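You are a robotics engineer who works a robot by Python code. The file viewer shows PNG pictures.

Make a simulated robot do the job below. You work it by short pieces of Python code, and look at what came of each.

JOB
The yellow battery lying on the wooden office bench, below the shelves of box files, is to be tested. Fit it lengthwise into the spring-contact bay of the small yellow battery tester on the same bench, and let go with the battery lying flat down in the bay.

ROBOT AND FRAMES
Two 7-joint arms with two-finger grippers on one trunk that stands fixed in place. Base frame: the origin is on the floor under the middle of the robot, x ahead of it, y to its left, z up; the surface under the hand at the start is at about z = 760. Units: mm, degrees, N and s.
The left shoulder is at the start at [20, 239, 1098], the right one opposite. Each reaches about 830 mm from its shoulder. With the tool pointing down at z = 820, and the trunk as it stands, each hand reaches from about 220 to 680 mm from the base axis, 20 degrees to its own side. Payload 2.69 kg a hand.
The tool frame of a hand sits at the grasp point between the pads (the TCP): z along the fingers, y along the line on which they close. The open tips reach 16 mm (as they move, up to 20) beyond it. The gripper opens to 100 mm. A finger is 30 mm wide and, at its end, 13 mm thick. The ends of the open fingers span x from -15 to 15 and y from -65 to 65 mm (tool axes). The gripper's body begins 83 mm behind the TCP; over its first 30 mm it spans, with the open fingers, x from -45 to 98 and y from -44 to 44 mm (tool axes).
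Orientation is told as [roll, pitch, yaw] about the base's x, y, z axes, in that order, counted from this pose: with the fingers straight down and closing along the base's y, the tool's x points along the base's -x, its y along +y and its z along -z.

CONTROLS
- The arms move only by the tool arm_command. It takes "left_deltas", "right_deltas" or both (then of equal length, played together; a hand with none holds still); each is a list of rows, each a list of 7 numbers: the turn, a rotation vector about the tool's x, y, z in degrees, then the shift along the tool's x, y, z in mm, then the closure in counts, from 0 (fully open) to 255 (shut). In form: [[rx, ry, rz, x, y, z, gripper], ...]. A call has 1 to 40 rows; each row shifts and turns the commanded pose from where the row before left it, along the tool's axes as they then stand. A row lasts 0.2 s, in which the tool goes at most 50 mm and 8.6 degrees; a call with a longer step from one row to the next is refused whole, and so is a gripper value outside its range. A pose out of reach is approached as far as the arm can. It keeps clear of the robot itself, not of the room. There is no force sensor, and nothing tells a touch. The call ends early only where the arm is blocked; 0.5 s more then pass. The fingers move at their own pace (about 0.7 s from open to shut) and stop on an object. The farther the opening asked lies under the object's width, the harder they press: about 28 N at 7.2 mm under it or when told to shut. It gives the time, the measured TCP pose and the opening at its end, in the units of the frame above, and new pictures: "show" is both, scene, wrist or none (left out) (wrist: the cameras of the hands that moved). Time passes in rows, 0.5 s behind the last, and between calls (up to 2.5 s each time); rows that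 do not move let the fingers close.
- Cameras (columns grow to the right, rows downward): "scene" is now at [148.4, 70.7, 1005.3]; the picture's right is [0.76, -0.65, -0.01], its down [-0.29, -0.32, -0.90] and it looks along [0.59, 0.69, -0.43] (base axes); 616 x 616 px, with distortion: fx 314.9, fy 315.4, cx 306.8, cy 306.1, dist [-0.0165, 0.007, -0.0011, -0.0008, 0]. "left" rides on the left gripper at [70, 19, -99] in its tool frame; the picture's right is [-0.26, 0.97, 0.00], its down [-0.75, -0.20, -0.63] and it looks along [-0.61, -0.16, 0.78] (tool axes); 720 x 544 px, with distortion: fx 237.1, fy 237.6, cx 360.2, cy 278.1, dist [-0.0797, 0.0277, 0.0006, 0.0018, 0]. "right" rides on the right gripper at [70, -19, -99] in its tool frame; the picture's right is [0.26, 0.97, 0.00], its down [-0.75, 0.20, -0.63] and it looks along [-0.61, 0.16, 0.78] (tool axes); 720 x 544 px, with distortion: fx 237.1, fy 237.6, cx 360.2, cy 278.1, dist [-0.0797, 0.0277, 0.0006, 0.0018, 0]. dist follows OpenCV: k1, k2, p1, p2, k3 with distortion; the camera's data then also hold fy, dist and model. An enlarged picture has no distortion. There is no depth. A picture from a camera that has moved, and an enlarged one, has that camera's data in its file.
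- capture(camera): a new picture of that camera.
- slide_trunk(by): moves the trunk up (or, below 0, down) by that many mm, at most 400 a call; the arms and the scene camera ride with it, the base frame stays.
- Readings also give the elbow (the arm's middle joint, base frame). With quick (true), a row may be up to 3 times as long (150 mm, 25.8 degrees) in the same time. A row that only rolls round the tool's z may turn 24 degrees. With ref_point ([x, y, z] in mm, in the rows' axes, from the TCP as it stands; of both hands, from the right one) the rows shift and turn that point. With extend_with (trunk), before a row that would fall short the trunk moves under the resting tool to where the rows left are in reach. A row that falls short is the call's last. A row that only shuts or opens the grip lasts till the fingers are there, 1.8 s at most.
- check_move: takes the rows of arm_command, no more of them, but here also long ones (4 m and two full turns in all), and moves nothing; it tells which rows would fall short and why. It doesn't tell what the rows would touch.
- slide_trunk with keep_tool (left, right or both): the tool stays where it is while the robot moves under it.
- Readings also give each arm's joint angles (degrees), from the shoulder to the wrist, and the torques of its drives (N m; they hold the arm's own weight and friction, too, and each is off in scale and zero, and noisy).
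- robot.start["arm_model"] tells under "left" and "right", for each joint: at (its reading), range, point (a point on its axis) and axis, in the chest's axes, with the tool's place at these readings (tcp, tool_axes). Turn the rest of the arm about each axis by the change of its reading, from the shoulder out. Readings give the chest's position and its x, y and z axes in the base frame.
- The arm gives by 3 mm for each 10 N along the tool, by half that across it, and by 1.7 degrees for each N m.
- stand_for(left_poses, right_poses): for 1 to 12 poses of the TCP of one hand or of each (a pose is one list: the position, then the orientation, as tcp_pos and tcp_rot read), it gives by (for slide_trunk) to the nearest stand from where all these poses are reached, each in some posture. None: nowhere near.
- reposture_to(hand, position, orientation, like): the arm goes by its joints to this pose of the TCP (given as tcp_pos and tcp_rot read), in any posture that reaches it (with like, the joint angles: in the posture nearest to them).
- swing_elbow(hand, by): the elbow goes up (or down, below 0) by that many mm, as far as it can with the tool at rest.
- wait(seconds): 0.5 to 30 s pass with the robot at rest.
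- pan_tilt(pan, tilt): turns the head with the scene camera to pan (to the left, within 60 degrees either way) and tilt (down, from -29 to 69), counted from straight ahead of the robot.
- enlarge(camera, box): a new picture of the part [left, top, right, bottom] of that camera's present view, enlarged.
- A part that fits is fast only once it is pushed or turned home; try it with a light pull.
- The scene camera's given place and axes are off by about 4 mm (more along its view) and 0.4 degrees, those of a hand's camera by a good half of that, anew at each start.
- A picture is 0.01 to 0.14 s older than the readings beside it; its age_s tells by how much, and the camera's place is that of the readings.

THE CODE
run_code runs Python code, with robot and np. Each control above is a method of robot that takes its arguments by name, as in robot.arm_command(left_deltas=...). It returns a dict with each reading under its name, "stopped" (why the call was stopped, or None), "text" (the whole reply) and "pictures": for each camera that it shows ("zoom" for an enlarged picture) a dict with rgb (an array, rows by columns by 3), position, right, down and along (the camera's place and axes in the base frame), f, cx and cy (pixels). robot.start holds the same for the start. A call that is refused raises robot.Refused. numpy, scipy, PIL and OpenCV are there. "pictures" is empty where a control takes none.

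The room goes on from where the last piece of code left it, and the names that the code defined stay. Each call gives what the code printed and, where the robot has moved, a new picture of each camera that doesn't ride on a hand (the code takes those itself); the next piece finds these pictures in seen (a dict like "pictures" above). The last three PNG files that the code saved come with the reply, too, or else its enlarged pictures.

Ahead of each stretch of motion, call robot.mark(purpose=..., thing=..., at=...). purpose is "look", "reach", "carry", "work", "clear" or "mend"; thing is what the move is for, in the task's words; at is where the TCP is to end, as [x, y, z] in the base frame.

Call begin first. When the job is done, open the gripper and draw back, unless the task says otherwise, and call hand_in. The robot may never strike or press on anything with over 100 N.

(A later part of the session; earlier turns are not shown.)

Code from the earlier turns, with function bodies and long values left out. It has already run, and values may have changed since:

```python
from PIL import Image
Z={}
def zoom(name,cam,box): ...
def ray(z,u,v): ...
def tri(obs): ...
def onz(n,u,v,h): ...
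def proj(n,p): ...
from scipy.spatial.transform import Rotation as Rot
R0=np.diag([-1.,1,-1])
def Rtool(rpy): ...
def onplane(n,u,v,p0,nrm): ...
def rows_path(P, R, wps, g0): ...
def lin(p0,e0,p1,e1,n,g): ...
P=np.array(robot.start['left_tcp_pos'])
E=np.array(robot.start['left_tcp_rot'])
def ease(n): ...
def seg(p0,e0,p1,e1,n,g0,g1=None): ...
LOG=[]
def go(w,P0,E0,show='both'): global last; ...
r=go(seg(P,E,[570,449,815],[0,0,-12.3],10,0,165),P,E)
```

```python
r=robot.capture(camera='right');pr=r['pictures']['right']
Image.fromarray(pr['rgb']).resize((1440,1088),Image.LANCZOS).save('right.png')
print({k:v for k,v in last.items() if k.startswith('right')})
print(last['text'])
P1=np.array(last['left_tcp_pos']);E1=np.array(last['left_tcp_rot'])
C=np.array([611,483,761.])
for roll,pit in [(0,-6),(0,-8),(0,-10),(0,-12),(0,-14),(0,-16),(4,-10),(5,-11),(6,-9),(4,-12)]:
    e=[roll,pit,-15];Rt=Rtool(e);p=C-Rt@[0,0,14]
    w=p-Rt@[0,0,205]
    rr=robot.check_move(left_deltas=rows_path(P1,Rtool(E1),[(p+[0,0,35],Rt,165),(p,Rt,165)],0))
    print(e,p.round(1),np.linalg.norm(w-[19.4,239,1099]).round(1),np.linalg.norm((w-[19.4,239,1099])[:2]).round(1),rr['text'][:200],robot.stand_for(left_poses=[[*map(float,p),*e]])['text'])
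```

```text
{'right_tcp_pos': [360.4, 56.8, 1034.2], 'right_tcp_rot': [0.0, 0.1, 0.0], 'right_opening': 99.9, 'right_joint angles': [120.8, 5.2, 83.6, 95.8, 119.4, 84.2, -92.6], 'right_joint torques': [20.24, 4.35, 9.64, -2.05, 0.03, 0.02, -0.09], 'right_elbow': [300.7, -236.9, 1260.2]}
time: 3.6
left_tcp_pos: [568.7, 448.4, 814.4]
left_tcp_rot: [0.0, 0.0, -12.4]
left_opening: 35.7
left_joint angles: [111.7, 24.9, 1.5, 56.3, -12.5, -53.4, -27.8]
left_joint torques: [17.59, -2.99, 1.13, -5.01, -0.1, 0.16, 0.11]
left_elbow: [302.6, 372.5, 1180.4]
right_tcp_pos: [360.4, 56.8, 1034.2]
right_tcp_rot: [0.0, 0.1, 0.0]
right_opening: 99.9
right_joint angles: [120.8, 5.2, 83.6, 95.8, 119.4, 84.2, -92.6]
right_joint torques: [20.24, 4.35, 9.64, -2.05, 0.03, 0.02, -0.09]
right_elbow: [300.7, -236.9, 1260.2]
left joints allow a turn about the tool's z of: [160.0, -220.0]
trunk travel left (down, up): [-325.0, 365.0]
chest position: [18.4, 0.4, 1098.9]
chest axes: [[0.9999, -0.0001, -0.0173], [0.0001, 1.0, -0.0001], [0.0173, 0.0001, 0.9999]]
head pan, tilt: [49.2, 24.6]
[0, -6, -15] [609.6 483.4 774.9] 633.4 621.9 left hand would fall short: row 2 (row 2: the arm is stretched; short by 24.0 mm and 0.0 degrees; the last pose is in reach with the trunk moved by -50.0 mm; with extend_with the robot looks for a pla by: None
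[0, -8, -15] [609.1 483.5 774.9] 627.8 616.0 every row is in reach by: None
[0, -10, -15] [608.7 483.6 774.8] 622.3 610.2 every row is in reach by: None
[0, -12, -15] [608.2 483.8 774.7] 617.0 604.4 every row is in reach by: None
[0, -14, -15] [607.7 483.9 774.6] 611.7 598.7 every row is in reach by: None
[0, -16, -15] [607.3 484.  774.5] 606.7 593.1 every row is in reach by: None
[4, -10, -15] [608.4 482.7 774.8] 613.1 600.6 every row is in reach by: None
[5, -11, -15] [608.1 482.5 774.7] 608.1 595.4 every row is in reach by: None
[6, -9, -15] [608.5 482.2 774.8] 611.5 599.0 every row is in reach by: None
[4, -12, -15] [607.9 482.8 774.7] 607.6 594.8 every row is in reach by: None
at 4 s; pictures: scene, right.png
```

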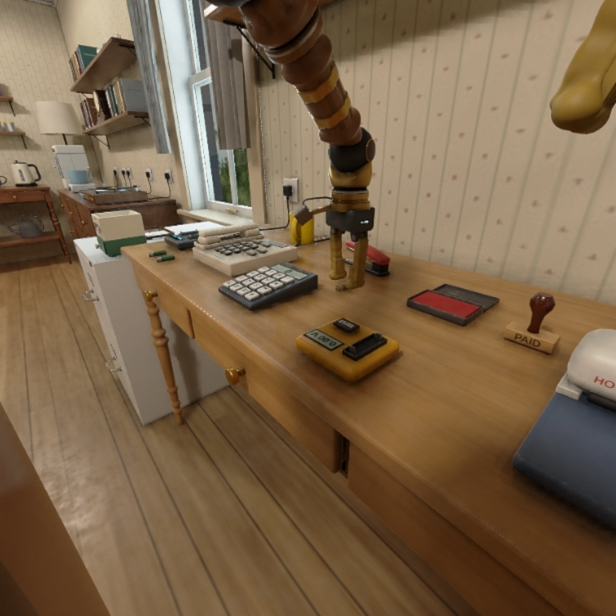

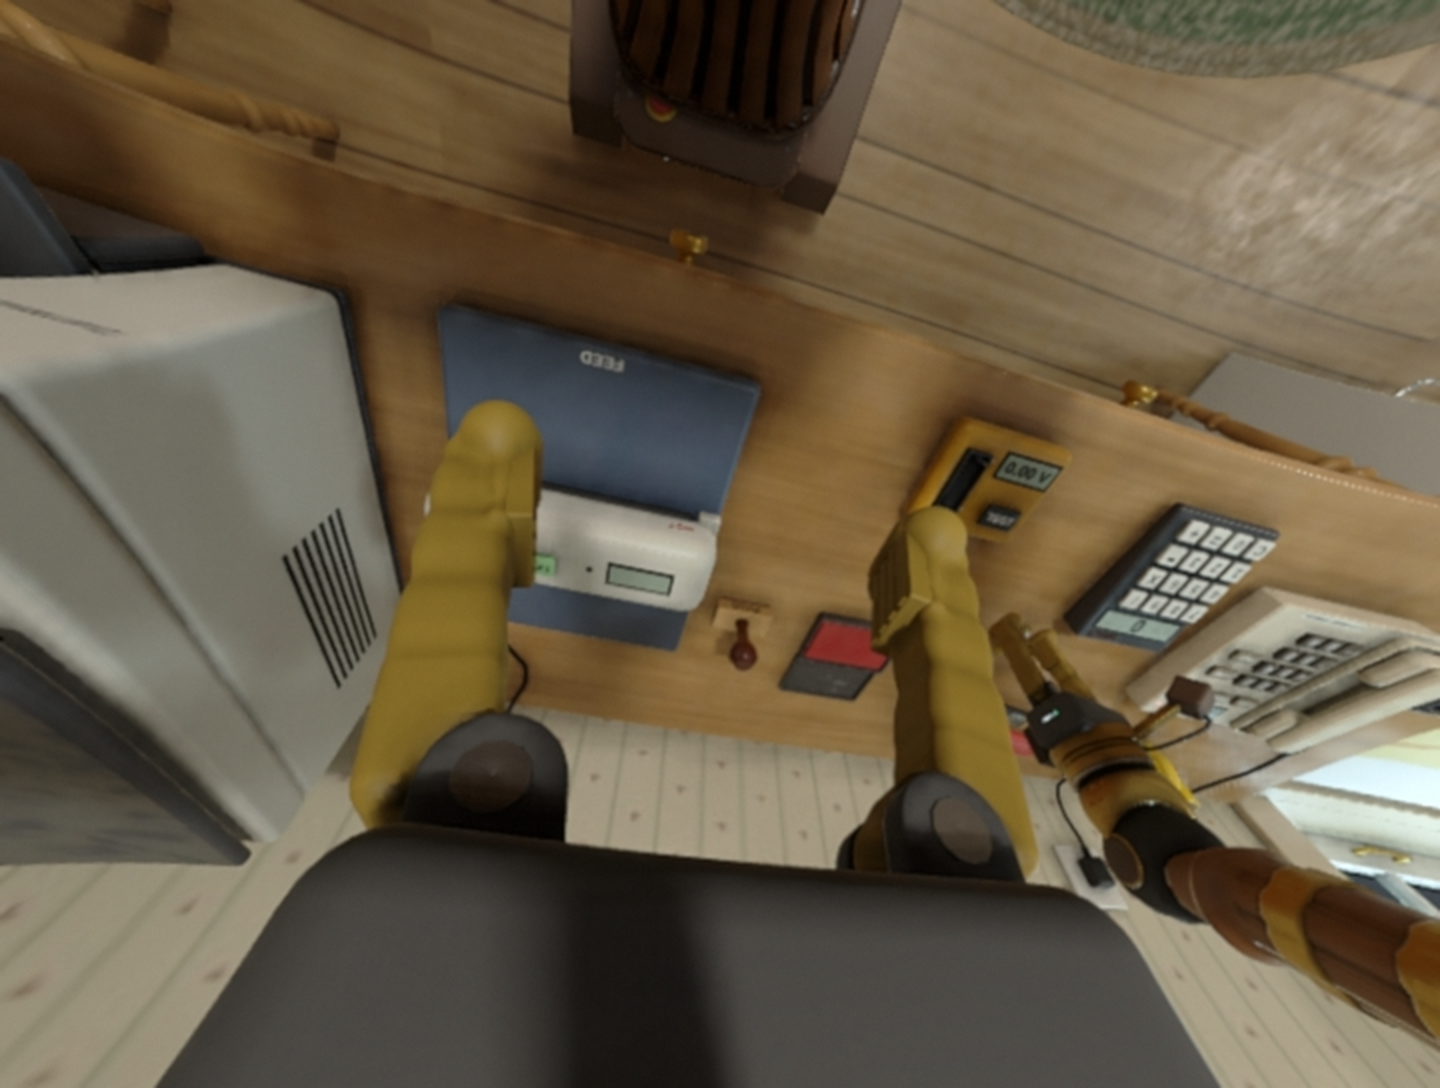

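```python
for uv in [(262,95),(440,185),(590,235)]: print('stapler',onz('s_b2',*uv,754))
print('calc',onz('s_b2',20,340,754))
# battery heading from the silhouette edges (top edge in the scene view, side edge in the hand view)
def edge_heading(n,a,b):
    _,d1=ray(Z[n],*a);_,d2=ray(Z[n],*b);nr=np.cross(d1,d2);h=np.cross(nr,[0,0,1]);h*=np.sign(h[0]);return np.degrees(np.arctan2(h[1],h[0]))
print(edge_heading('s_b3',(190,225),(322,197)),edge_heading('l_b3',(401,236),(413,374)))
print('start',edge_heading('s_b',(190,273),(412,224)),edge_heading('l_b',(389,200),(360,325)))
a=onz('r_b3',438,325,761);b=onz('r_b3',237,468,761);print(a,b,np.degrees(np.arctan2(*(b-a)[1::-1])))
```

```text
stapler [754.  621.6 754. ]
stapler [728.3 531.  754. ]
stapler [725.8 478.4 754. ]
calc [566.3 525.9 754. ]
-13.284440074382713 -11.683451506024332
start -14.026248140799723 -12.444153956715935
[592.6 493.1 761. ] [636.7 482.6 761. ] -13.392497753751092
at 4 s; pictures: none, as the robot has not moved
```

```python
Pc=np.array([570,449,815.]);Ec=np.array([0,0,-12.3])
e=np.array([0,-10,-12.5]);p=np.array([611,483.6,785])-Rtool(e)@[0,0,14]
robot.mark(purpose='reach',thing='yellow battery',at=[*map(float,p.round(1))])
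r=go(seg(Pc,Ec,p,e,5,165),Pc,Ec);Pc,Ec=p,e;print(Pc)
zoom('s_b4','scene',[320,255,375,310])
zoom('l_b4','left',[280,170,440,310])
zoom('r_b4','right',[480,290,540,340])
```

```text
{'stopped': None, 'time': 5.2, 'left_tcp_pos': [605.8, 484.1, 798.3], 'left_tcp_rot': [-0.5, -9.6, -12.5], 'left_opening': 35.7, 'left_joint angles': [103.2, 29.7, 7.8, 42.7, -9.0, -51.4, -35.8], 'left_joint torques': [17.47, -1.4, 1.43, -5.9, 0.08, 0.14, 0.04], 'left_elbow': [304.3, 395.4, 1135.1], "left joints allow a turn about the tool's z of": [140.0, -220.0], 'chest position': [18.5, 0.4, 1098.9]}
[608.62655169 484.12618082 798.78730854]
s_b4 {'position': array([ 148.6,   70.8, 1005.3]), 'right': array([ 0.7569, -0.6533, -0.0131]), 'down': array([-0.2881, -0.3157, -0.9041]), 'along': array([ 0.5865,  0.6881, -0.4272]), 'f': 3523.2, 'cx': -147.7, 'cy': 571.5, 'age_s': 0.027} (616, 616, 3)
l_b4 {'position': array([525.8, 520.9, 883.7]), 'right': array([0.4581, 0.8881, 0.0363]), 'down': array([ 0.577 , -0.3281,  0.7479]), 'along': array([ 0.6762, -0.3216, -0.6629]), 'f': 905.9, 'cx': 361.7, 'cy': 423.4, 'age_s': 0.034} (546, 720, 3)
r_b4 {'position': array([ 291. ,   38.1, 1133.6]), 'right': array([-0.2571,  0.9664, -0.0019]), 'down': array([0.7521, 0.2013, 0.6276]), 'along': array([ 0.6069,  0.1599, -0.7786]), 'f': 2485.4, 'cx': -1257.6, 'cy': -126.3, 'age_s': 0.05} (546, 720, 3)
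at 5 s; pictures: scene, s_b4.png, l_b4.png, r_b4.png
```

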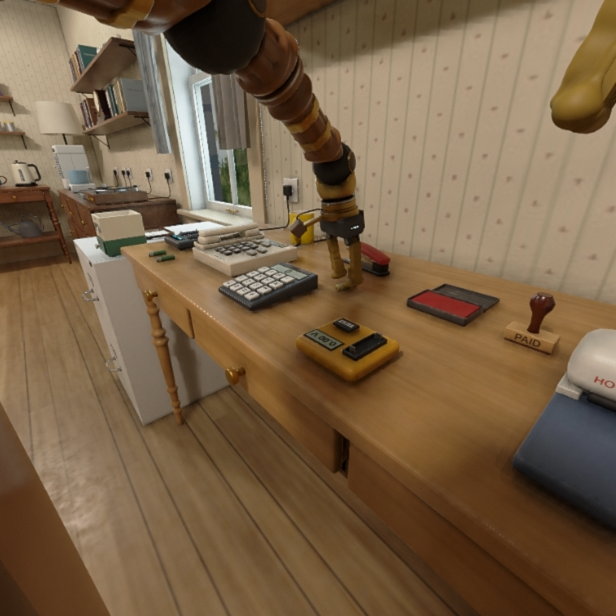

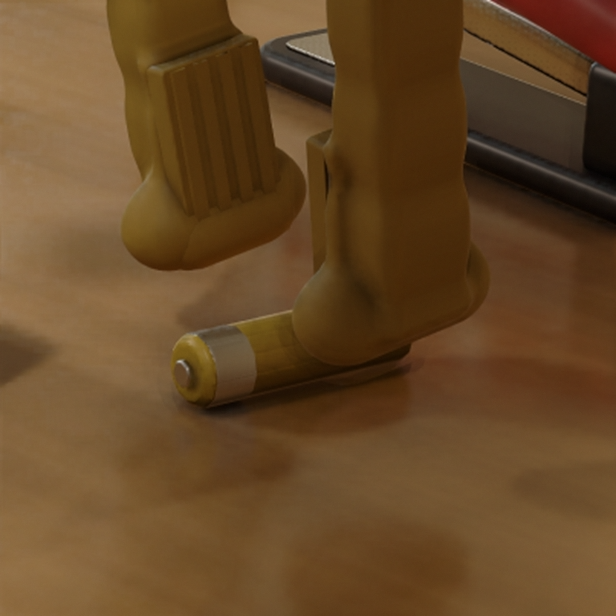

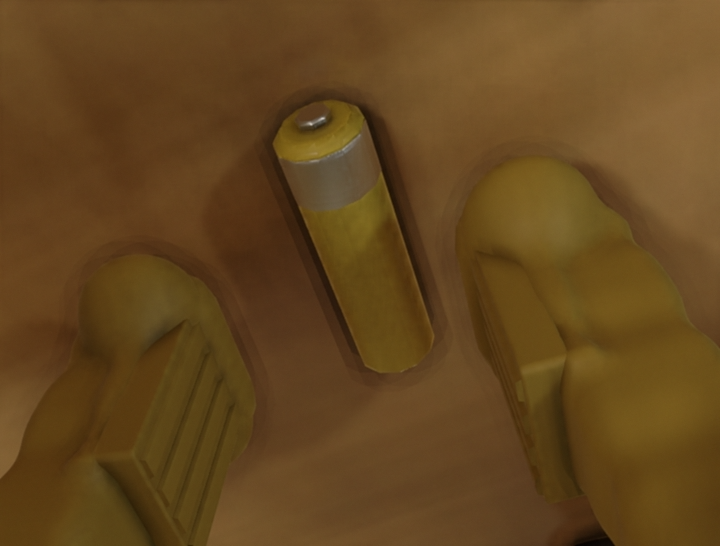

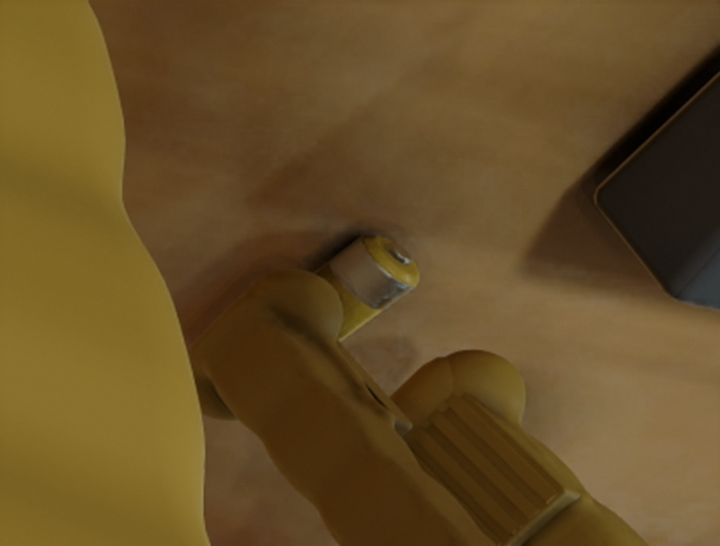

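```python
from scipy.optimize import least_squares
def camR(z):
    M=np.array([z['right'],z['down'],z['along']]).T;u,_,vt=np.linalg.svd(M);return u@vt
M0=np.array([[-0.2581,0.9661,0],[-0.7504,-0.2005,-0.6299],[-0.6086,-0.1625,0.7767]]).T
u,_,vt=np.linalg.svd(M0);M0=u@vt
# mount position from readings
for n,rr in (('l_b2',LOG[0]),('l_b4',LOG[1])):
    Rt=camR(Z[n])@M0.T;print(Rt.T@(Z[n]['position']-np.array(rr['left_tcp_pos'])),Rot.from_matrix(Rt@R0).as_euler('xyz',degrees=True))
T0=np.array([70.2,18.8,-98.5])
def toolpose(n):
    Rt=camR(Z[n])@M0.T;return Z[n]['position']-Rt@T0,Rt
STOP={}  # picture -> stop index
for n in Z: STOP[n]=0
for n in ('s_b2','l_b2','r_b2','s_b3','l_b3','r_b3'):STOP[n]=1
for n in ('s_b4','l_b4','r_b4'):STOP[n]=2
LREF={0:'l_b',1:'l_b2',2:'l_b4'}
W={'nub0':[('s_b',178,322),('l_b',364,183),('r_b',400,221)],
'nub1':[('s_b2',187,337),('s_b3',174,284),('l_b3',293,213),('r_b3',443,322),('s_b4',181,374),('l_b4',313,113),('r_b4',400,254)],
'lcdA':[('s_t',154,199),('s_spr',168,241),('l_t',329,262),('l_bay',491,171),('r_t',353,243)],
'lcdB':[('s_t',48,254),('l_t',299,181),('l_bay',431,8),('r_t',398,178)],
'sprA':[('s_spr',243,260),('l_bay',313,168),('r_t',343,215)],
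'sprB':[('s_spr',319,298),('l_bay',259,180),('r_t',321,209)],
'plA':[('s_plus',277,251),('l_bay',438,456)],'plB':[('s_plus',299,237),('l_bay',444,472)],
'plC':[('s_plus',371,268),('l_bay',394,481)],'plD':[('s_plus',347,283),('l_bay',391,466)]}
TP=[((1,1),[('s_b2',180,86),('l_b2',434,306),('r_b2',537,442),('s_b4',163,72),('l_b4',521,367),('r_b4',566,490)]),
((-1,1),[('s_b2',260,72),('l_b2',457,430),('r_b2',479,476),('s_b4',257,39),('l_b4',545,502),('r_b4',500,542)]),
((1,-1),[('l_b2',79,384),('l_b4',133,453)]),((-1,-1),[('l_b2',138,490)])]
def unpack(x):
    d={};i=0
    for c in 'slr': d[c]=x[i:i+6];i+=6
    for s in LREF: d['L',s]=x[i:i+6];d['R',s]=x[i+6:i+12];i+=12
    d['pad']=x[i:i+3];i+=3
    for k in W: d[k]=x[i:i+3];i+=3
    return d
def dR(v): return Rot.from_rotvec(np.radians(v)).as_matrix()
def tool(d,s):
    p,Rt=toolpose(LREF[s]);e=d.get(('L',s),np.zeros(6));return p+e[:3],dR(e[3:])@Rt
def cam(d,n):
    z=Z[n];c=n[0];s=STOP[n];p=np.array(z['position']);Rc=camR(z)
    if c=='l':
        pt,Rt=tool(d,s);p=pt+Rt@T0;Rc=Rt@M0
    if c=='r':
        e=d.get(('R',s),np.zeros(6));p=p+e[:3];Rc=dR(e[3:])@Rc
    return p+Rc@d[c][:3],Rc@dR(d[c][3:])
def pj(d,n,X):
    p,Rc=cam(d,n);q=(np.array(X)-p)@Rc;z=Z[n]
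    return np.stack([z['cx']+z['f']*q[...,0]/q[...,2],z['cy']+z['f']*q[...,1]/q[...,2]],-1)
def res(x):
    d=unpack(x);o=[d['s']/[2.5,2.5,4,.3,.3,.3],d['l']/[1.5,1.5,2,.2,.2,.2],d['r']/[1.5,1.5,2,.2,.2,.2]]
    for s in LREF:o+=[d['L',s]/[.4,.4,.4,.08,.08,.08],d['R',s]/[.4,.4,.4,.08,.08,.08]]
    for k in W:
        for n,u,v in W[k]:o.append((pj(d,n,d[k])-[u,v])/2)
    for (sx,sy),ob in TP:
        for n,u,v in ob:
            pt,Rt=tool(d,STOP[n]);o.append((pj(d,n,pt+Rt@(d['pad']*[sx,sy,1]))-[u,v])/3)
    return np.concatenate(o)
def solve():
    global D,sol
    x0=np.concatenate([np.zeros(18+12*len(LREF)),[10,18,-12]]+[tri(W[k])[0] for k in W])
    sol=least_squares(res,x0,loss='soft_l1');D=unpack(sol.x)
    sd=unpack(np.sqrt(np.diag(np.linalg.inv(sol.jac.T@sol.jac))))
    print('cost',sol.cost,len(sol.fun),np.abs(sol.fun).max())
    for k in D: print(k,D[k].round(2),sd[k].round(2))
solve()
```

```text
[ 70.10427949  18.35936901 -98.31980252] [ 5.25609216e-03 -1.75568584e-02 -1.23267050e+01]
[ 70.56690368  17.95593786 -98.71826782] [ -0.41455135  -9.62452186 -12.46192424]
cost 13.833262886814271 150 4.52725669826297
s [-0.41 -0.01  3.58  0.41  0.06 -0.08] [1.31 1.81 2.63 0.18 0.13 0.25]
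l [ 2.12 -0.06  0.75 -0.12 -0.07  0.04] [0.4  1.05 1.32 0.15 0.19 0.15]
r [ 0.24 -0.3  -0.62  0.07  0.11 -0.01] [1.3  1.24 1.7  0.16 0.14 0.16]
('L', 0) [ 0.11 -0.11  0.09 -0.02 -0.03 -0.01] [0.4  0.42 0.41 0.08 0.08 0.08]
('R', 0) [ 0.06  0.01  0.05  0.01 -0.02 -0.02] [0.39 0.39 0.39 0.07 0.08 0.07]
('L', 1) [-0.38  0.1   0.09 -0.    0.01  0.01] [0.45 0.34 0.36 0.08 0.08 0.08]
('R', 1) [-0.09  0.01 -0.07 -0.01  0.04  0.03] [0.4  0.39 0.4  0.06 0.08 0.07]
('L', 2) [ 0.22 -0.02 -0.18  0.01 -0.   -0.  ] [0.42 0.34 0.39 0.08 0.08 0.08]
('R', 2) [-0.01 -0.01  0.02  0.01  0.   -0.  ] [0.39 0.39 0.39 0.06 0.07 0.07]
pad [ 10.12  22.37 -19.25] [0.2  0.3  1.54]
nub0 [545.17 453.24 764.51] [1.6  1.49 1.93]
nub1 [585.92 489.47 764.96] [0.57 0.48 1.69]
lcdA [418.86 311.16 783.64] [1.   0.78 1.69]
lcdB [393.14 311.08 783.41] [0.97 0.78 1.7 ]
sprA [405.28 291.09 796.86] [0.98 0.75 1.66]
sprB [405.2  283.19 797.07] [0.98 0.76 1.67]
plA [456.77 291.01 794.98] [1.12 0.78 1.7 ]
plB [459.67 290.98 795.25] [1.13 0.78 1.7 ]
plC [459.12 283.15 795.75] [1.15 0.78 1.71]
plD [456.56 283.57 795.15] [1.14 0.78 1.71]
at 5 s; pictures: none, as the robot has not moved
```

```python
def rayD(n,u,v,d=None):
    p,Rc=cam(D if d is None else d,n);z=Z[n];w=Rc@[(u-z['cx'])/z['f'],(v-z['cy'])/z['f'],1];return p,w/np.linalg.norm(w)
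def rayT(n,u,v):
    p,w=rayD(n,u,v);pt,Rt=tool(D,STOP[n]);return Rt.T@(p-pt),Rt.T@w
sil={(1,1):[('l_b4',540,155),('l_b4',455,240),('l_b4',480,180),('l_b4',590,182),('s_b4',121,232),('s_b4',136,259),('s_b4',168,270),('s_b4',130,205),('s_b3',59,90),('s_b3',80,136),('s_b3',120,153),('s_b3',70,58),('r_b4',485,350),('r_b4',525,395),('r_b4',513,364)],
(1,-1):[('l_b4',78,320),('l_b4',135,253),('l_b4',95,272),('s_b4',292,318),('s_b4',310,352),('s_b4',348,365),('s_b3',317,225),('s_b3',335,273),('s_b3',392,298),('r_b4',295,269),('r_b4',343,315)],
(-1,1):[('s_b4',305,192),('s_b4',298,168),('s_b3',338,58)],(-1,-1):[('s_b4',490,272),('s_b4',480,250)]}
def f(x):
    o=[]
    for (sx,sy),ob in sil.items():
        c=x[:3]*[sx,sy,1]
        for n,u,v in ob:
            p,w=rayT(n,u,v);o.append(np.linalg.norm(np.cross(c-p,w))-x[3])
    return o
s=least_squares(f,[9,25,10,7]);print(s.x.round(2),np.round(s.fun,1))
# battery cylinder
bs=[('l_b4',273,143),('l_b4',300,208),('l_b4',360,355),('l_b4',368,125),('l_b4',385,175),('l_b4',434,333),('s_b4',200,330),('s_b4',290,310),('s_b4',215,405),('s_b4',400,358),('s_b3',200,222),('s_b3',320,198),('s_b3',215,329),('s_b3',355,292),('l_b3',402,240),('l_b3',413,372)]
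def g(x):
    a=np.array([np.cos(np.radians(x[3])),np.sin(np.radians(x[3])),0]);c=np.array([586,x[0],x[1]]);o=[]
    for n,u,v in bs:
        p,w=rayD(n,u,v);m=np.cross(w,a);m/=np.linalg.norm(m);o.append(abs((c-p)@m)-x[2])
    return o
s2=least_squares(g,[489,765,7,-12]);print(s2.x.round(2),np.round(s2.fun,1))
p,w=rayD('l_b4',400,371);print('neg top edge',p+w*(s2.x[1]+s2.x[2]-.3-p[2])/w[2])
pt,Rt=tool(D,2);print(pt,[ (pt+Rt@(s.x[:3]*[a,b,1])).round(1) for a in(1,-1) for b in (1,-1)])
```

```text
[ 9.61 27.77 13.16  9.09] [-0.3  0.9 -0.5  0.2 -0.  -0.2 -0.6 -0.9  0.5  0.4 -0.2 -0.3 -0.1 -0.6
 -0.   0.1 -0.4 -0.2 -0.4 -0.4  0.  -0.   0.2 -0.   0.1 -1.   0.7  0.4
  0.5  1.4  0.8]
[489.14 765.11   6.84 -10.79] [-0.2 -0.1  0.1  0.2  0.3 -0.   0.2  0.1  0.1 -0.3  0.3 -0.2  0.4 -0.
 -0.3 -0.5]
neg top edge [632.50312771 480.2499164  771.64964987]
[605.45324527 483.34146494 798.27497118] [array([604.4, 511.9, 783.5]), array([592.3, 457.7, 783.9]), array([622.9, 507.8, 786.7]), array([610.8, 453.6, 787.1])]
at 5 s; pictures: none, as the robot has not moved
```

```python
def hit(n,u,v,ax,val):
    p,w=rayD(n,u,v);return (p+w*(val-p[ax])/w[ax]).round(1)
print('floor',hit('s_plus',268,357,0,456.6),hit('s_plus',339,391,0,456.6),hit('s_plus',268,357,1,291.0),hit('s_plus',339,391,1,283.3))
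print('ramp',[hit('s_spr',*uv,1,283.2) for uv in [(319,298),(323,302),(342,372),(338,420),(311,405)]])
for h in (782.5,783.2):
  print('wall base',h,[hit('s_spr',*uv,2,h) for uv in [(122,402),(310,510),(365,508),(615,365)]],[hit('s_plus',*uv,2,h) for uv in [(452,418),(130,612)]])
for h in (787,788,789):
  print('wall top',h,[hit('s_spr',*uv,2,h) for uv in [(160,310),(600,78),(350,425),(615,282)]],[hit('l_bay',*uv,2,h) for uv in [(228,140),(347,110),(372,455),(477,432),(204,135),(357,478),(500,448)]])
print('plus mark',hit('l_bay',510,384,2,782.8),hit('r_t',276,321,2,782.8),hit('s_spr',500,128,2,782.8))
import cv2
def crop(n,box,k,name,gam=0.5):
    a=Z[n]['rgb'][box[1]:box[3],box[0]:box[2]];a=cv2.resize(a,None,fx=k,fy=k,interpolation=cv2.INTER_CUBIC)
    a=(255*(a/255.)**gam).clip(0,255).astype(np.uint8);Image.fromarray(a).save(name)
crop('s_spr',(100,220,420,540),3,'c1.png');crop('s_plus',(160,200,480,520),3,'c2.png');crop('l_bay',(180,50,540,510),2,'c3.png')
```

```text
floor [456.6 290.8 784.7] [456.6 283.3 784.7] [456.9 291.  784.5] [456.6 283.3 784.7]
ramp [array([405.2, 283.2, 797.1]), array([405.7, 283.2, 796.5]), array([408.5, 283.2, 788.8]), array([408.4, 283.2, 784.4]), array([405. , 283.2, 787.3])]
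wall base 782.5 [array([399.7, 298.2, 782.5]), array([399.6, 278.3, 782.5]), array([403. , 275.6, 782.5]), array([433.3, 275.4, 782.5])] [array([463.2, 276.4, 782.5]), array([420.2, 275.8, 782.5])]
wall base 783.2 [array([398.9, 297.5, 783.2]), array([398.9, 277.6, 783.2]), array([402.2, 275. , 783.2]), array([432.4, 274.7, 783.2])] [array([462.3, 275.8, 783.2]), array([419.3, 275.1, 783.2])]
wall top 787 [array([406.7, 300.8, 787. ]), array([462.9, 300.8, 787. ]), array([405.5, 279.6, 787. ]), array([437.3, 279. , 787. ])] [array([402.9, 277.7, 787. ]), array([402.9, 295.6, 787. ]), array([459. , 278.6, 787. ]), array([459.1, 295.8, 787. ]), array([401.3, 274.8, 787. ]), array([462.6, 274.8, 787. ]), array([462.9, 298.2, 787. ])]
wall top 788 [array([405.5, 299.7, 788. ]), array([461.5, 299.8, 788. ]), array([404.3, 278.7, 788. ]), array([436., 278., 788.])] [array([402.5, 278.1, 788. ]), array([402.5, 295.9, 788. ]), array([458.4, 278.9, 788. ]), array([458.5, 296.1, 788. ]), array([400.9, 275.1, 788. ]), array([461.9, 275.2, 788. ]), array([462.3, 298.5, 788. ])]
wall top 789 [array([404.3, 298.7, 789. ]), array([460. , 298.7, 789. ]), array([403.2, 277.7, 789. ]), array([434.7, 277.1, 789. ])] [array([402.1, 278.5, 789. ]), array([402. , 296.2, 789. ]), array([457.8, 279.3, 789. ]), array([457.9, 296.4, 789. ]), array([400.5, 275.5, 789. ]), array([461.3, 275.5, 789. ]), array([461.6, 298.8, 789. ])]
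plus mark [454.6 302.3 782.8] [454.4 304.4 782.8] [455.5 305.5 782.8]
at 5 s; pictures: c1.png, c2.png, c3.png
```

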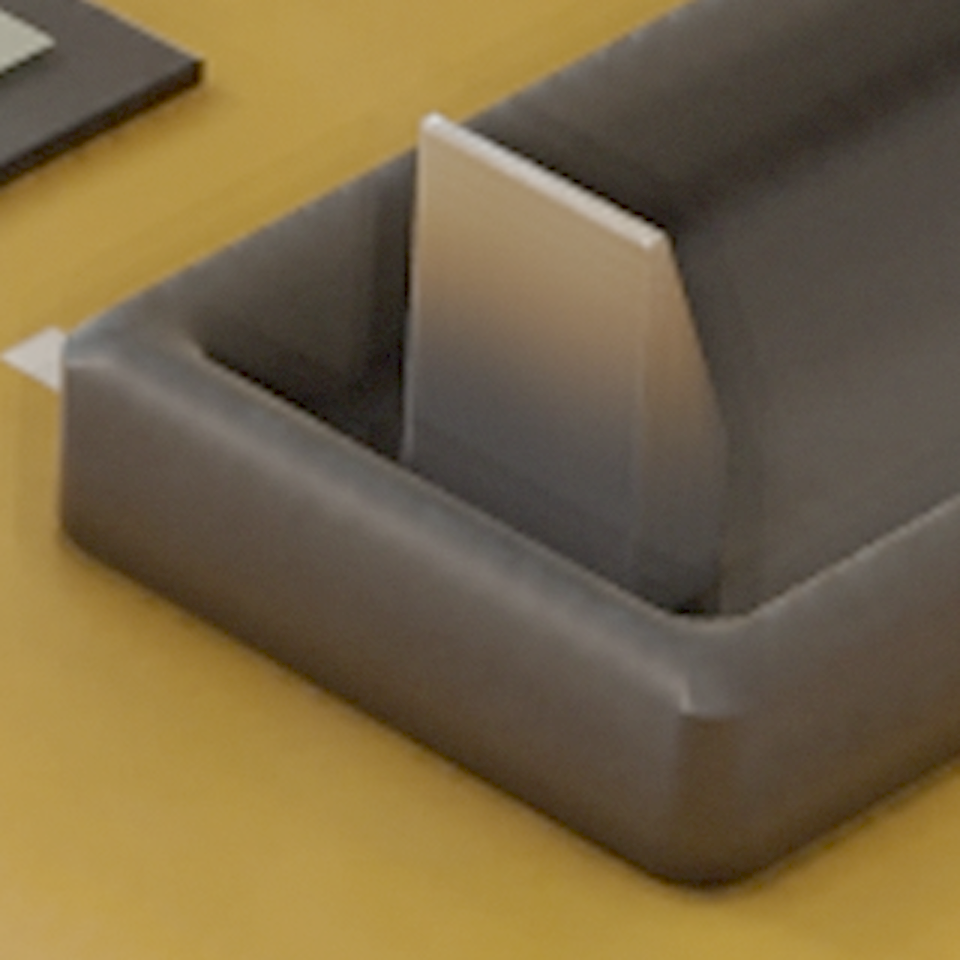

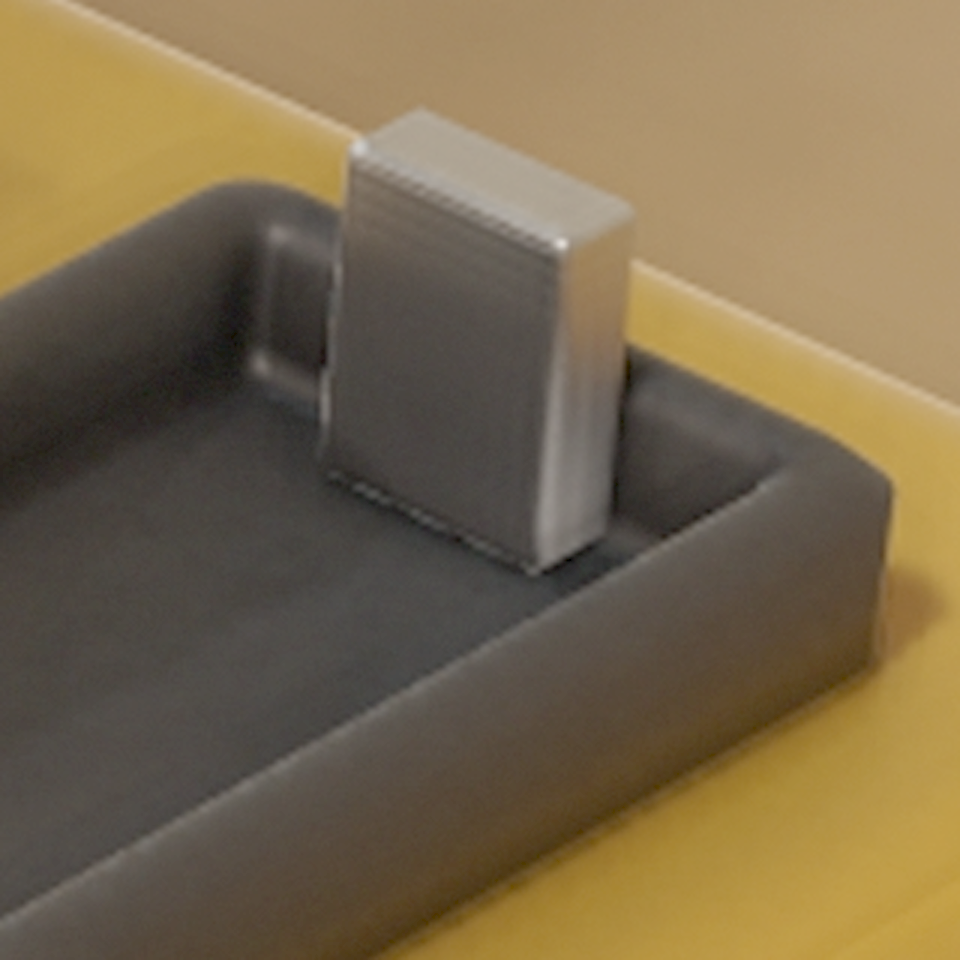

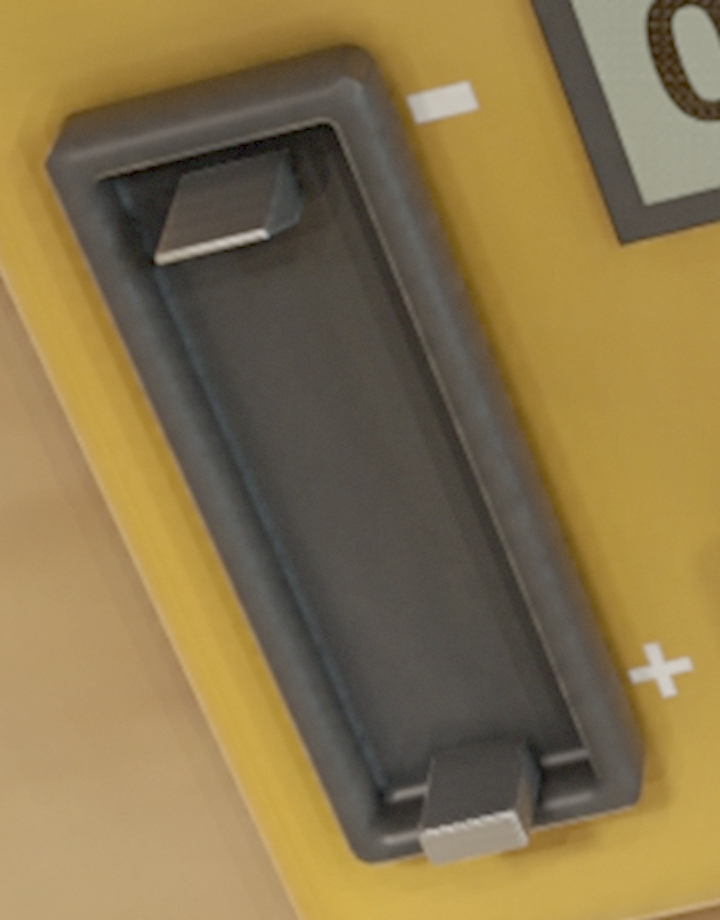

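```python
def cur():
    return np.array(last['left_tcp_pos'],float),np.array(last['left_tcp_rot'],float)
P1,E1=cur()
p=np.array([607.5,484.8,782.6]);e=np.array([0,-10,-11.5])
w=seg(P1,E1,p,e,4,165,188)
print(robot.check_move(left_deltas=rows_path(P1,Rtool(E1),w,0))['text'])
robot.mark(purpose='reach',thing='yellow battery',at=[*map(float,p)])
r=go(w,P1,E1)
zoom('r_b5','right',[480,285,540,335]);zoom('s_b5','scene',[325,266,369,310])
zoom('l_b5','left',[300,180,430,310])
```

```text
every row is in reach
{'stopped': None, 'time': 6.7, 'left_tcp_pos': [608.1, 485.0, 783.0], 'left_tcp_rot': [0.1, -9.9, -11.7], 'left_opening': 26.2, 'left_joint angles': [100.4, 29.3, 8.3, 40.5, -8.4, -50.4, -35.3], 'left_joint torques': [18.49, -1.79, 0.77, -5.81, 0.03, 0.24, 0.01], 'left_elbow': [304.4, 395.2, 1121.0], "left joints allow a turn about the tool's z of": [140.0, -220.0], 'chest position': [18.5, 0.4, 1098.9]}
r_b5 {'position': array([ 290.9,   38.1, 1133.6]), 'right': array([-0.2572,  0.9663, -0.002 ]), 'down': array([0.7521, 0.2015, 0.6275]), 'along': array([ 0.6068,  0.1599, -0.7786]), 'f': 2495.2, 'cx': -1264.0, 'cy': -73.6, 'age_s': 0.043} (546, 720, 3)
s_b5 {'position': array([ 148.5,   70.8, 1005.3]), 'right': array([ 0.757 , -0.6533, -0.0131]), 'down': array([-0.2881, -0.3157, -0.9041]), 'along': array([ 0.5865,  0.6881, -0.4272]), 'f': 4400.7, 'cx': -254.3, 'cy': 560.4, 'age_s': 0.021} (616, 616, 3)
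l_b5 {'position': array([527.4, 520.6, 867.5]), 'right': array([0.4446, 0.8945, 0.0465]), 'down': array([ 0.5764, -0.3255,  0.7495]), 'along': array([ 0.6856, -0.3064, -0.6603]), 'f': 981.6, 'cx': 340.2, 'cy': 413.5, 'age_s': 0.028} (546, 720, 3)
at 7 s; pictures: scene, r_b5.png, s_b5.png, l_b5.png
```

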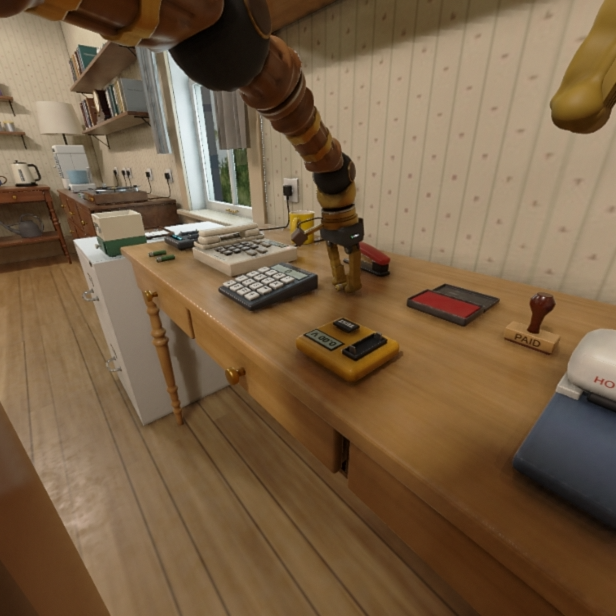

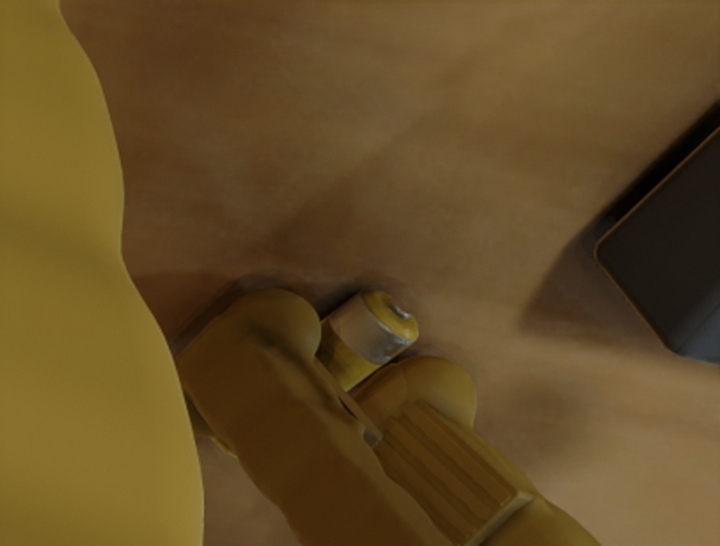

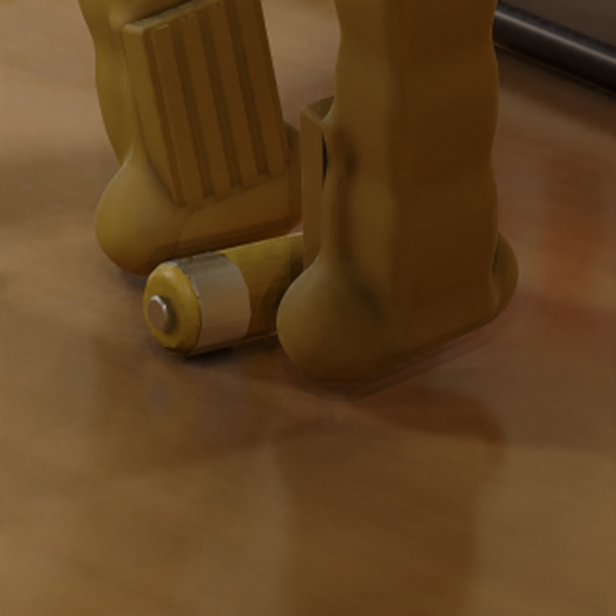

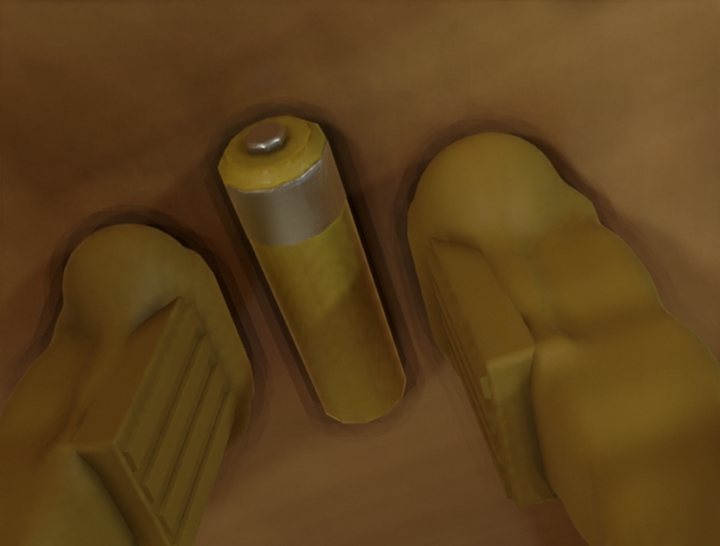

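```python
robot.mark(purpose='reach',thing='yellow battery',at=[608.1,485.0,782.5])
P1,E1=cur();R1=Rtool(E1)
r=go([(P1+[0,0,-0.5],R1,200),(P1+[0,0,-0.5],R1,255)],P1,E1)
zoom('r_b6','right',[480,285,540,335]);zoom('s_b6','scene',[325,266,369,310])
zoom('l_b6','left',[300,180,430,310])
```

```text
{'stopped': None, 'time': 7.8, 'left_tcp_pos': [607.6, 484.9, 781.4], 'left_tcp_rot': [0.2, -10.1, -11.3], 'left_opening': 12.4, 'left_joint angles': [101.2, 29.4, 7.9, 42.1, -8.6, -49.2, -34.9], 'left_joint torques': [17.99, -0.88, 1.03, -5.41, 0.01, 0.15, 0.05], 'left_elbow': [300.8, 393.4, 1125.6], "left joints allow a turn about the tool's z of": [140.0, -220.0], 'chest position': [18.5, 0.4, 1098.9]}
r_b6 {'position': array([ 290.9,   38.1, 1133.6]), 'right': array([-0.2572,  0.9663, -0.002 ]), 'down': array([0.7521, 0.2014, 0.6275]), 'along': array([ 0.6068,  0.1599, -0.7786]), 'f': 2495.2, 'cx': -1264.0, 'cy': -73.6, 'age_s': 0.044} (546, 720, 3)
s_b6 {'position': array([ 148.5,   70.7, 1005.3]), 'right': array([ 0.757 , -0.6533, -0.0131]), 'down': array([-0.2881, -0.3156, -0.9041]), 'along': array([ 0.5865,  0.6882, -0.4271]), 'f': 4400.7, 'cx': -254.3, 'cy': 560.4, 'age_s': 0.021} (616, 616, 3)
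l_b6 {'position': array([524.8, 519.2, 867.1]), 'right': array([0.4392, 0.897 , 0.0504]), 'down': array([ 0.5754, -0.3239,  0.7511]), 'along': array([ 0.69  , -0.3008, -0.6584]), 'f': 981.6, 'cx': 340.2, 'cy': 413.5, 'age_s': 0.028} (546, 720, 3)
at 8 s; pictures: scene, r_b6.png, s_b6.png, l_b6.png
```

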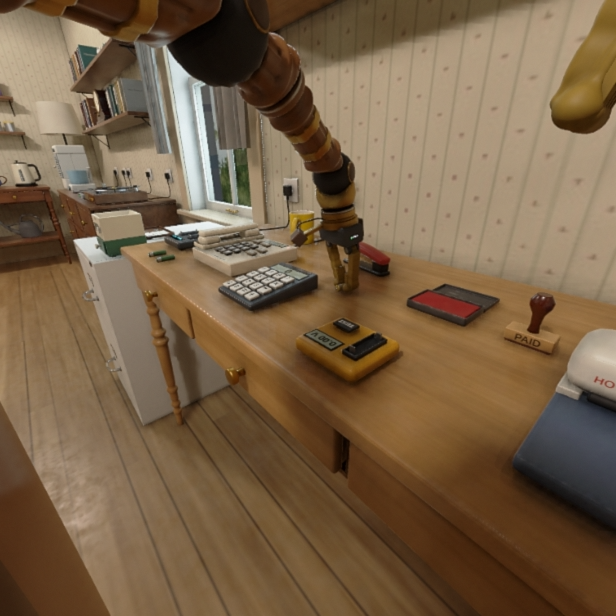

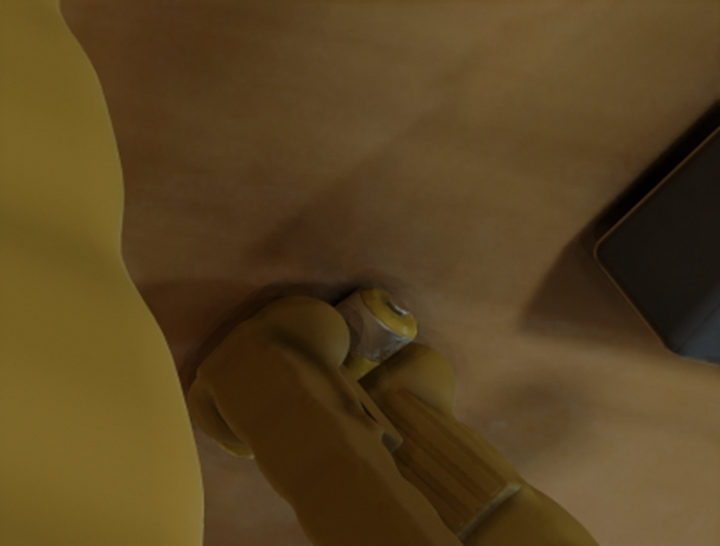

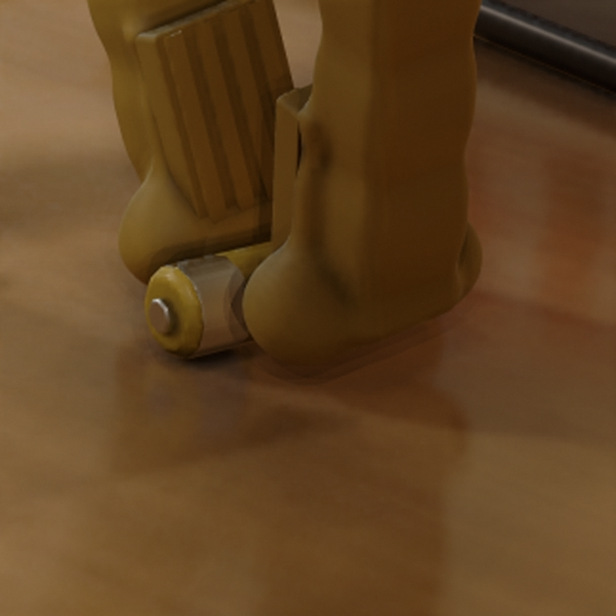

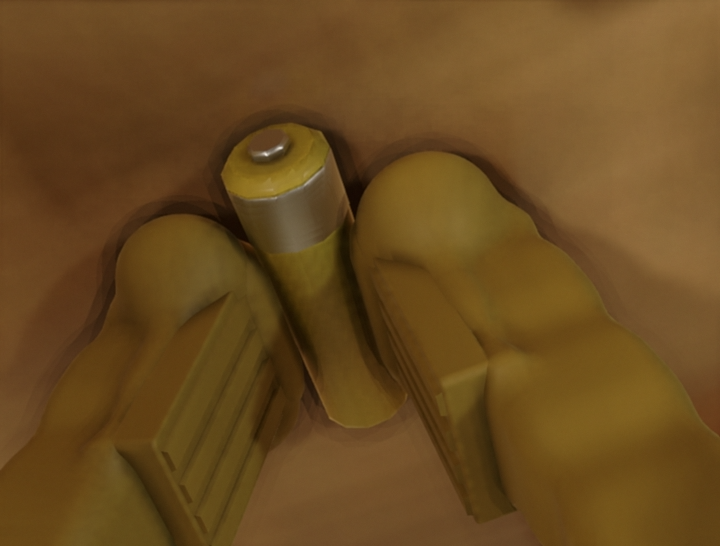

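```python
P1,E1=cur();R1=Rtool(E1)
nubT=R1.T@(np.array([586,489.0,765])-P1);axT=R1.T@np.array([np.cos(np.radians(-11.3)),np.sin(np.radians(-11.3)),0]);print(nubT,axT)
e=np.array([0,-10,-180.]);p=np.array([455.5,287.2,815])-Rtool(e)@nubT;print(p)
N=25
v=np.minimum(1,np.minimum((np.arange(N)+.5)/4,(N-np.arange(N)-.5)/4));s_=np.cumsum(v)/v.sum()
B=[P1,P1+[0,0,130],p+[0,0,50],p]
w=[]
for t in s_:
    q=(1-t)**3*B[0]+3*(1-t)**2*t*B[1]+3*(1-t)*t*t*B[2]+t**3*B[3]
    w.append((q,Rtool(E1+(e-E1)*t),255))
rows=np.array(rows_path(P1,R1,w,0));print(np.linalg.norm(rows[:,:3],axis=1).max(),np.linalg.norm(rows[:,3:6],axis=1).max())
c=robot.check_move(left_deltas=rows.tolist())['text'];print(c)
if c.startswith('every'):
    robot.mark(purpose='carry',thing='yellow battery',at=[*map(float,p.round(1))])
    r=go(w,P1,E1)
    zoom('r_c1','right',[450,200,530,280]);zoom('s_c1','scene',[325,295,405,375])
    zoom('l_c1','left',[260,130,440,310])
```

```text
[24.51997787 -0.25481709 12.28966043] [-9.84503180e-01 -6.12144111e-04  1.75365658e-01]
[433.48661283 286.94518291 831.36080235]
8.0350084152714 18.83017949178032
every row is in reach
{'stopped': None, 'time': 13.2, 'left_tcp_pos': [433.6, 285.8, 830.2], 'left_tcp_rot': [-0.1, -9.7, 179.7], 'left_opening': 12.4, 'left_joint angles': [126.1, 32.8, 23.5, 102.2, -53.3, -52.2, -146.2], 'left_joint torques': [14.33, -3.48, 4.76, -2.93, 0.06, 0.04, 0.11], 'left_elbow': [257.7, 399.9, 1237.9], "left joints allow a turn about the tool's z of": [30.0, -290.0], 'chest position': [18.4, 0.3, 1098.9]}
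r_c1 {'position': array([ 290.9,   38. , 1133.6]), 'right': array([-0.2572,  0.9663, -0.0019]), 'down': array([0.752 , 0.2014, 0.6276]), 'along': array([ 0.6069,  0.1599, -0.7786]), 'f': 1559.1, 'cx': -518.0, 'cy': 533.7, 'age_s': 0.045} (546, 720, 3)
s_c1 {'position': array([ 148.4,   70.7, 1005.3]), 'right': array([ 0.757 , -0.6533, -0.0131]), 'down': array([-0.288 , -0.3156, -0.9041]), 'along': array([ 0.5865,  0.6882, -0.4271]), 'f': 2413.5, 'cx': -139.5, 'cy': 85.6, 'age_s': 0.022} (616, 616, 3)
l_c1 {'position': array([517.9, 266.9, 916. ]), 'right': array([-0.2602, -0.9647,  0.0408]), 'down': array([-0.6323,  0.2022,  0.7479]), 'along': array([-0.7298,  0.1687, -0.6626]), 'f': 694.1, 'cx': 392.6, 'cy': 451.5, 'age_s': 0.029} (546, 720, 3)
at 13 s; pictures: scene, r_c1.png, s_c1.png, l_c1.png
```

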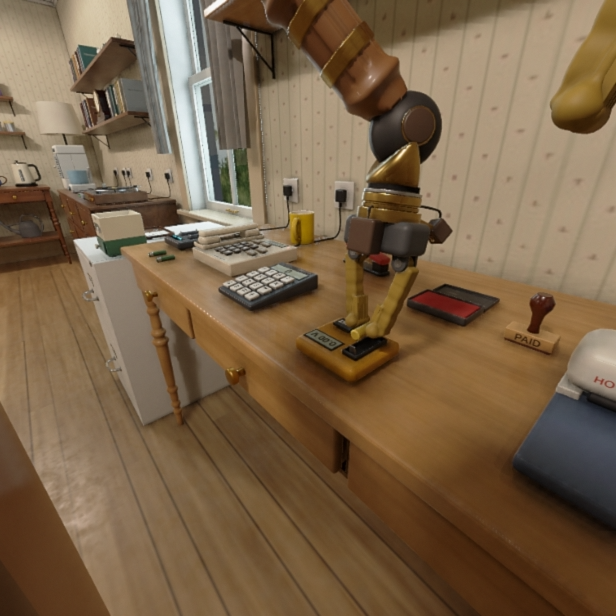

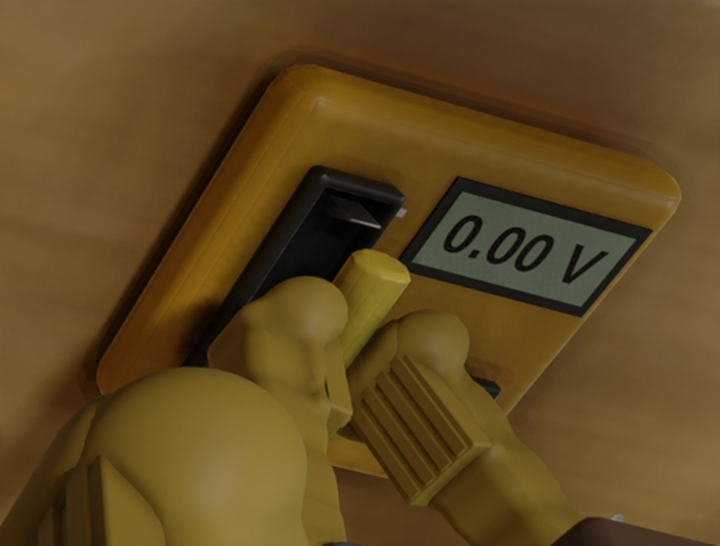

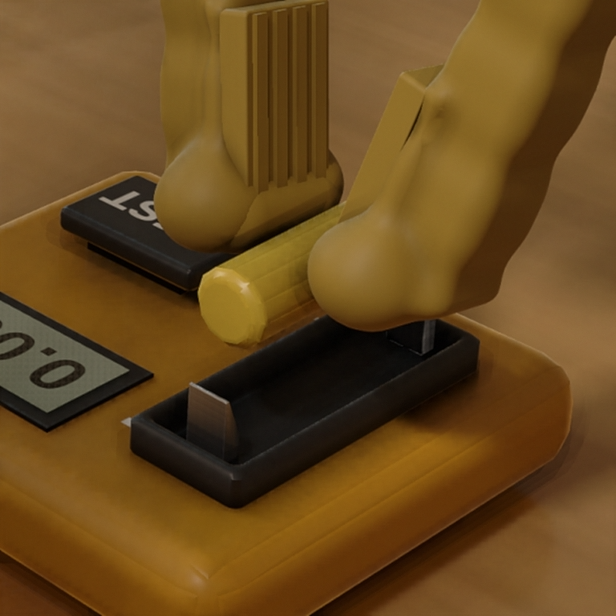

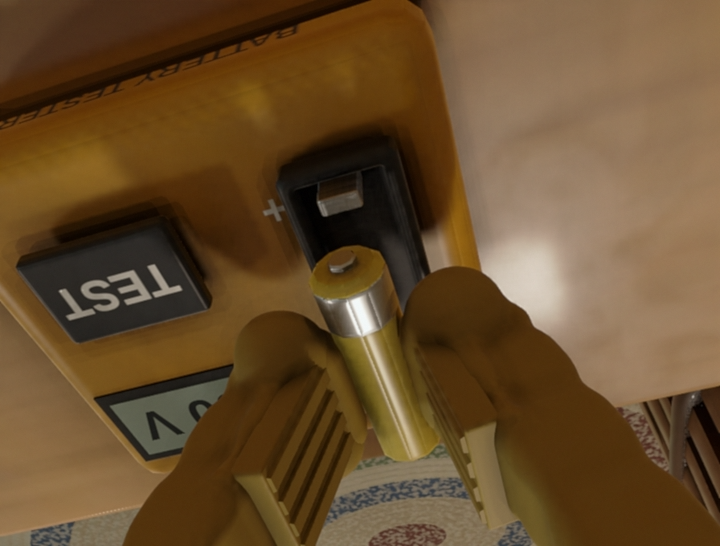

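```python
zoom('s_c2','scene',[338,320,378,360])
zoom('l_c2','left',[315,165,395,245])
zoom('r_c2','right',[470,215,515,260])
for n in ('s_b5','l_b5','r_b5'):STOP[n]=3
for n in ('s_b6','l_b6','r_b6'):STOP[n]=4
for n in ('s_c1','l_c1','r_c1','s_c2','l_c2','r_c2'):STOP[n]=5
LREF.update({3:'l_b5',4:'l_b6',5:'l_c1'})
```

```text
s_c2 {'position': array([ 148.4,   70.7, 1005.3]), 'right': array([ 0.757 , -0.6533, -0.0131]), 'down': array([-0.288 , -0.3156, -0.9041]), 'along': array([ 0.5865,  0.6882, -0.4271]), 'f': 4831.8, 'cx': -479.1, 'cy': -211.9, 'age_s': 0.022} (616, 616, 3)
l_c2 {'position': array([517.9, 266.9, 916. ]), 'right': array([-0.2602, -0.9647,  0.0408]), 'down': array([-0.6323,  0.2022,  0.7479]), 'along': array([-0.7298,  0.1687, -0.6626]), 'f': 1574.4, 'cx': 396.2, 'cy': 766.1, 'age_s': 0.029} (546, 720, 3)
r_c2 {'position': array([ 290.9,   38. , 1133.6]), 'right': array([-0.2572,  0.9663, -0.0019]), 'down': array([0.752 , 0.2014, 0.6276]), 'along': array([ 0.6069,  0.1599, -0.7786]), 'f': 2770.6, 'cx': -1225.0, 'cy': 761.6, 'age_s': 0.045} (546, 720, 3)
at 13 s; pictures: s_c2.png, l_c2.png, r_c2.png
```

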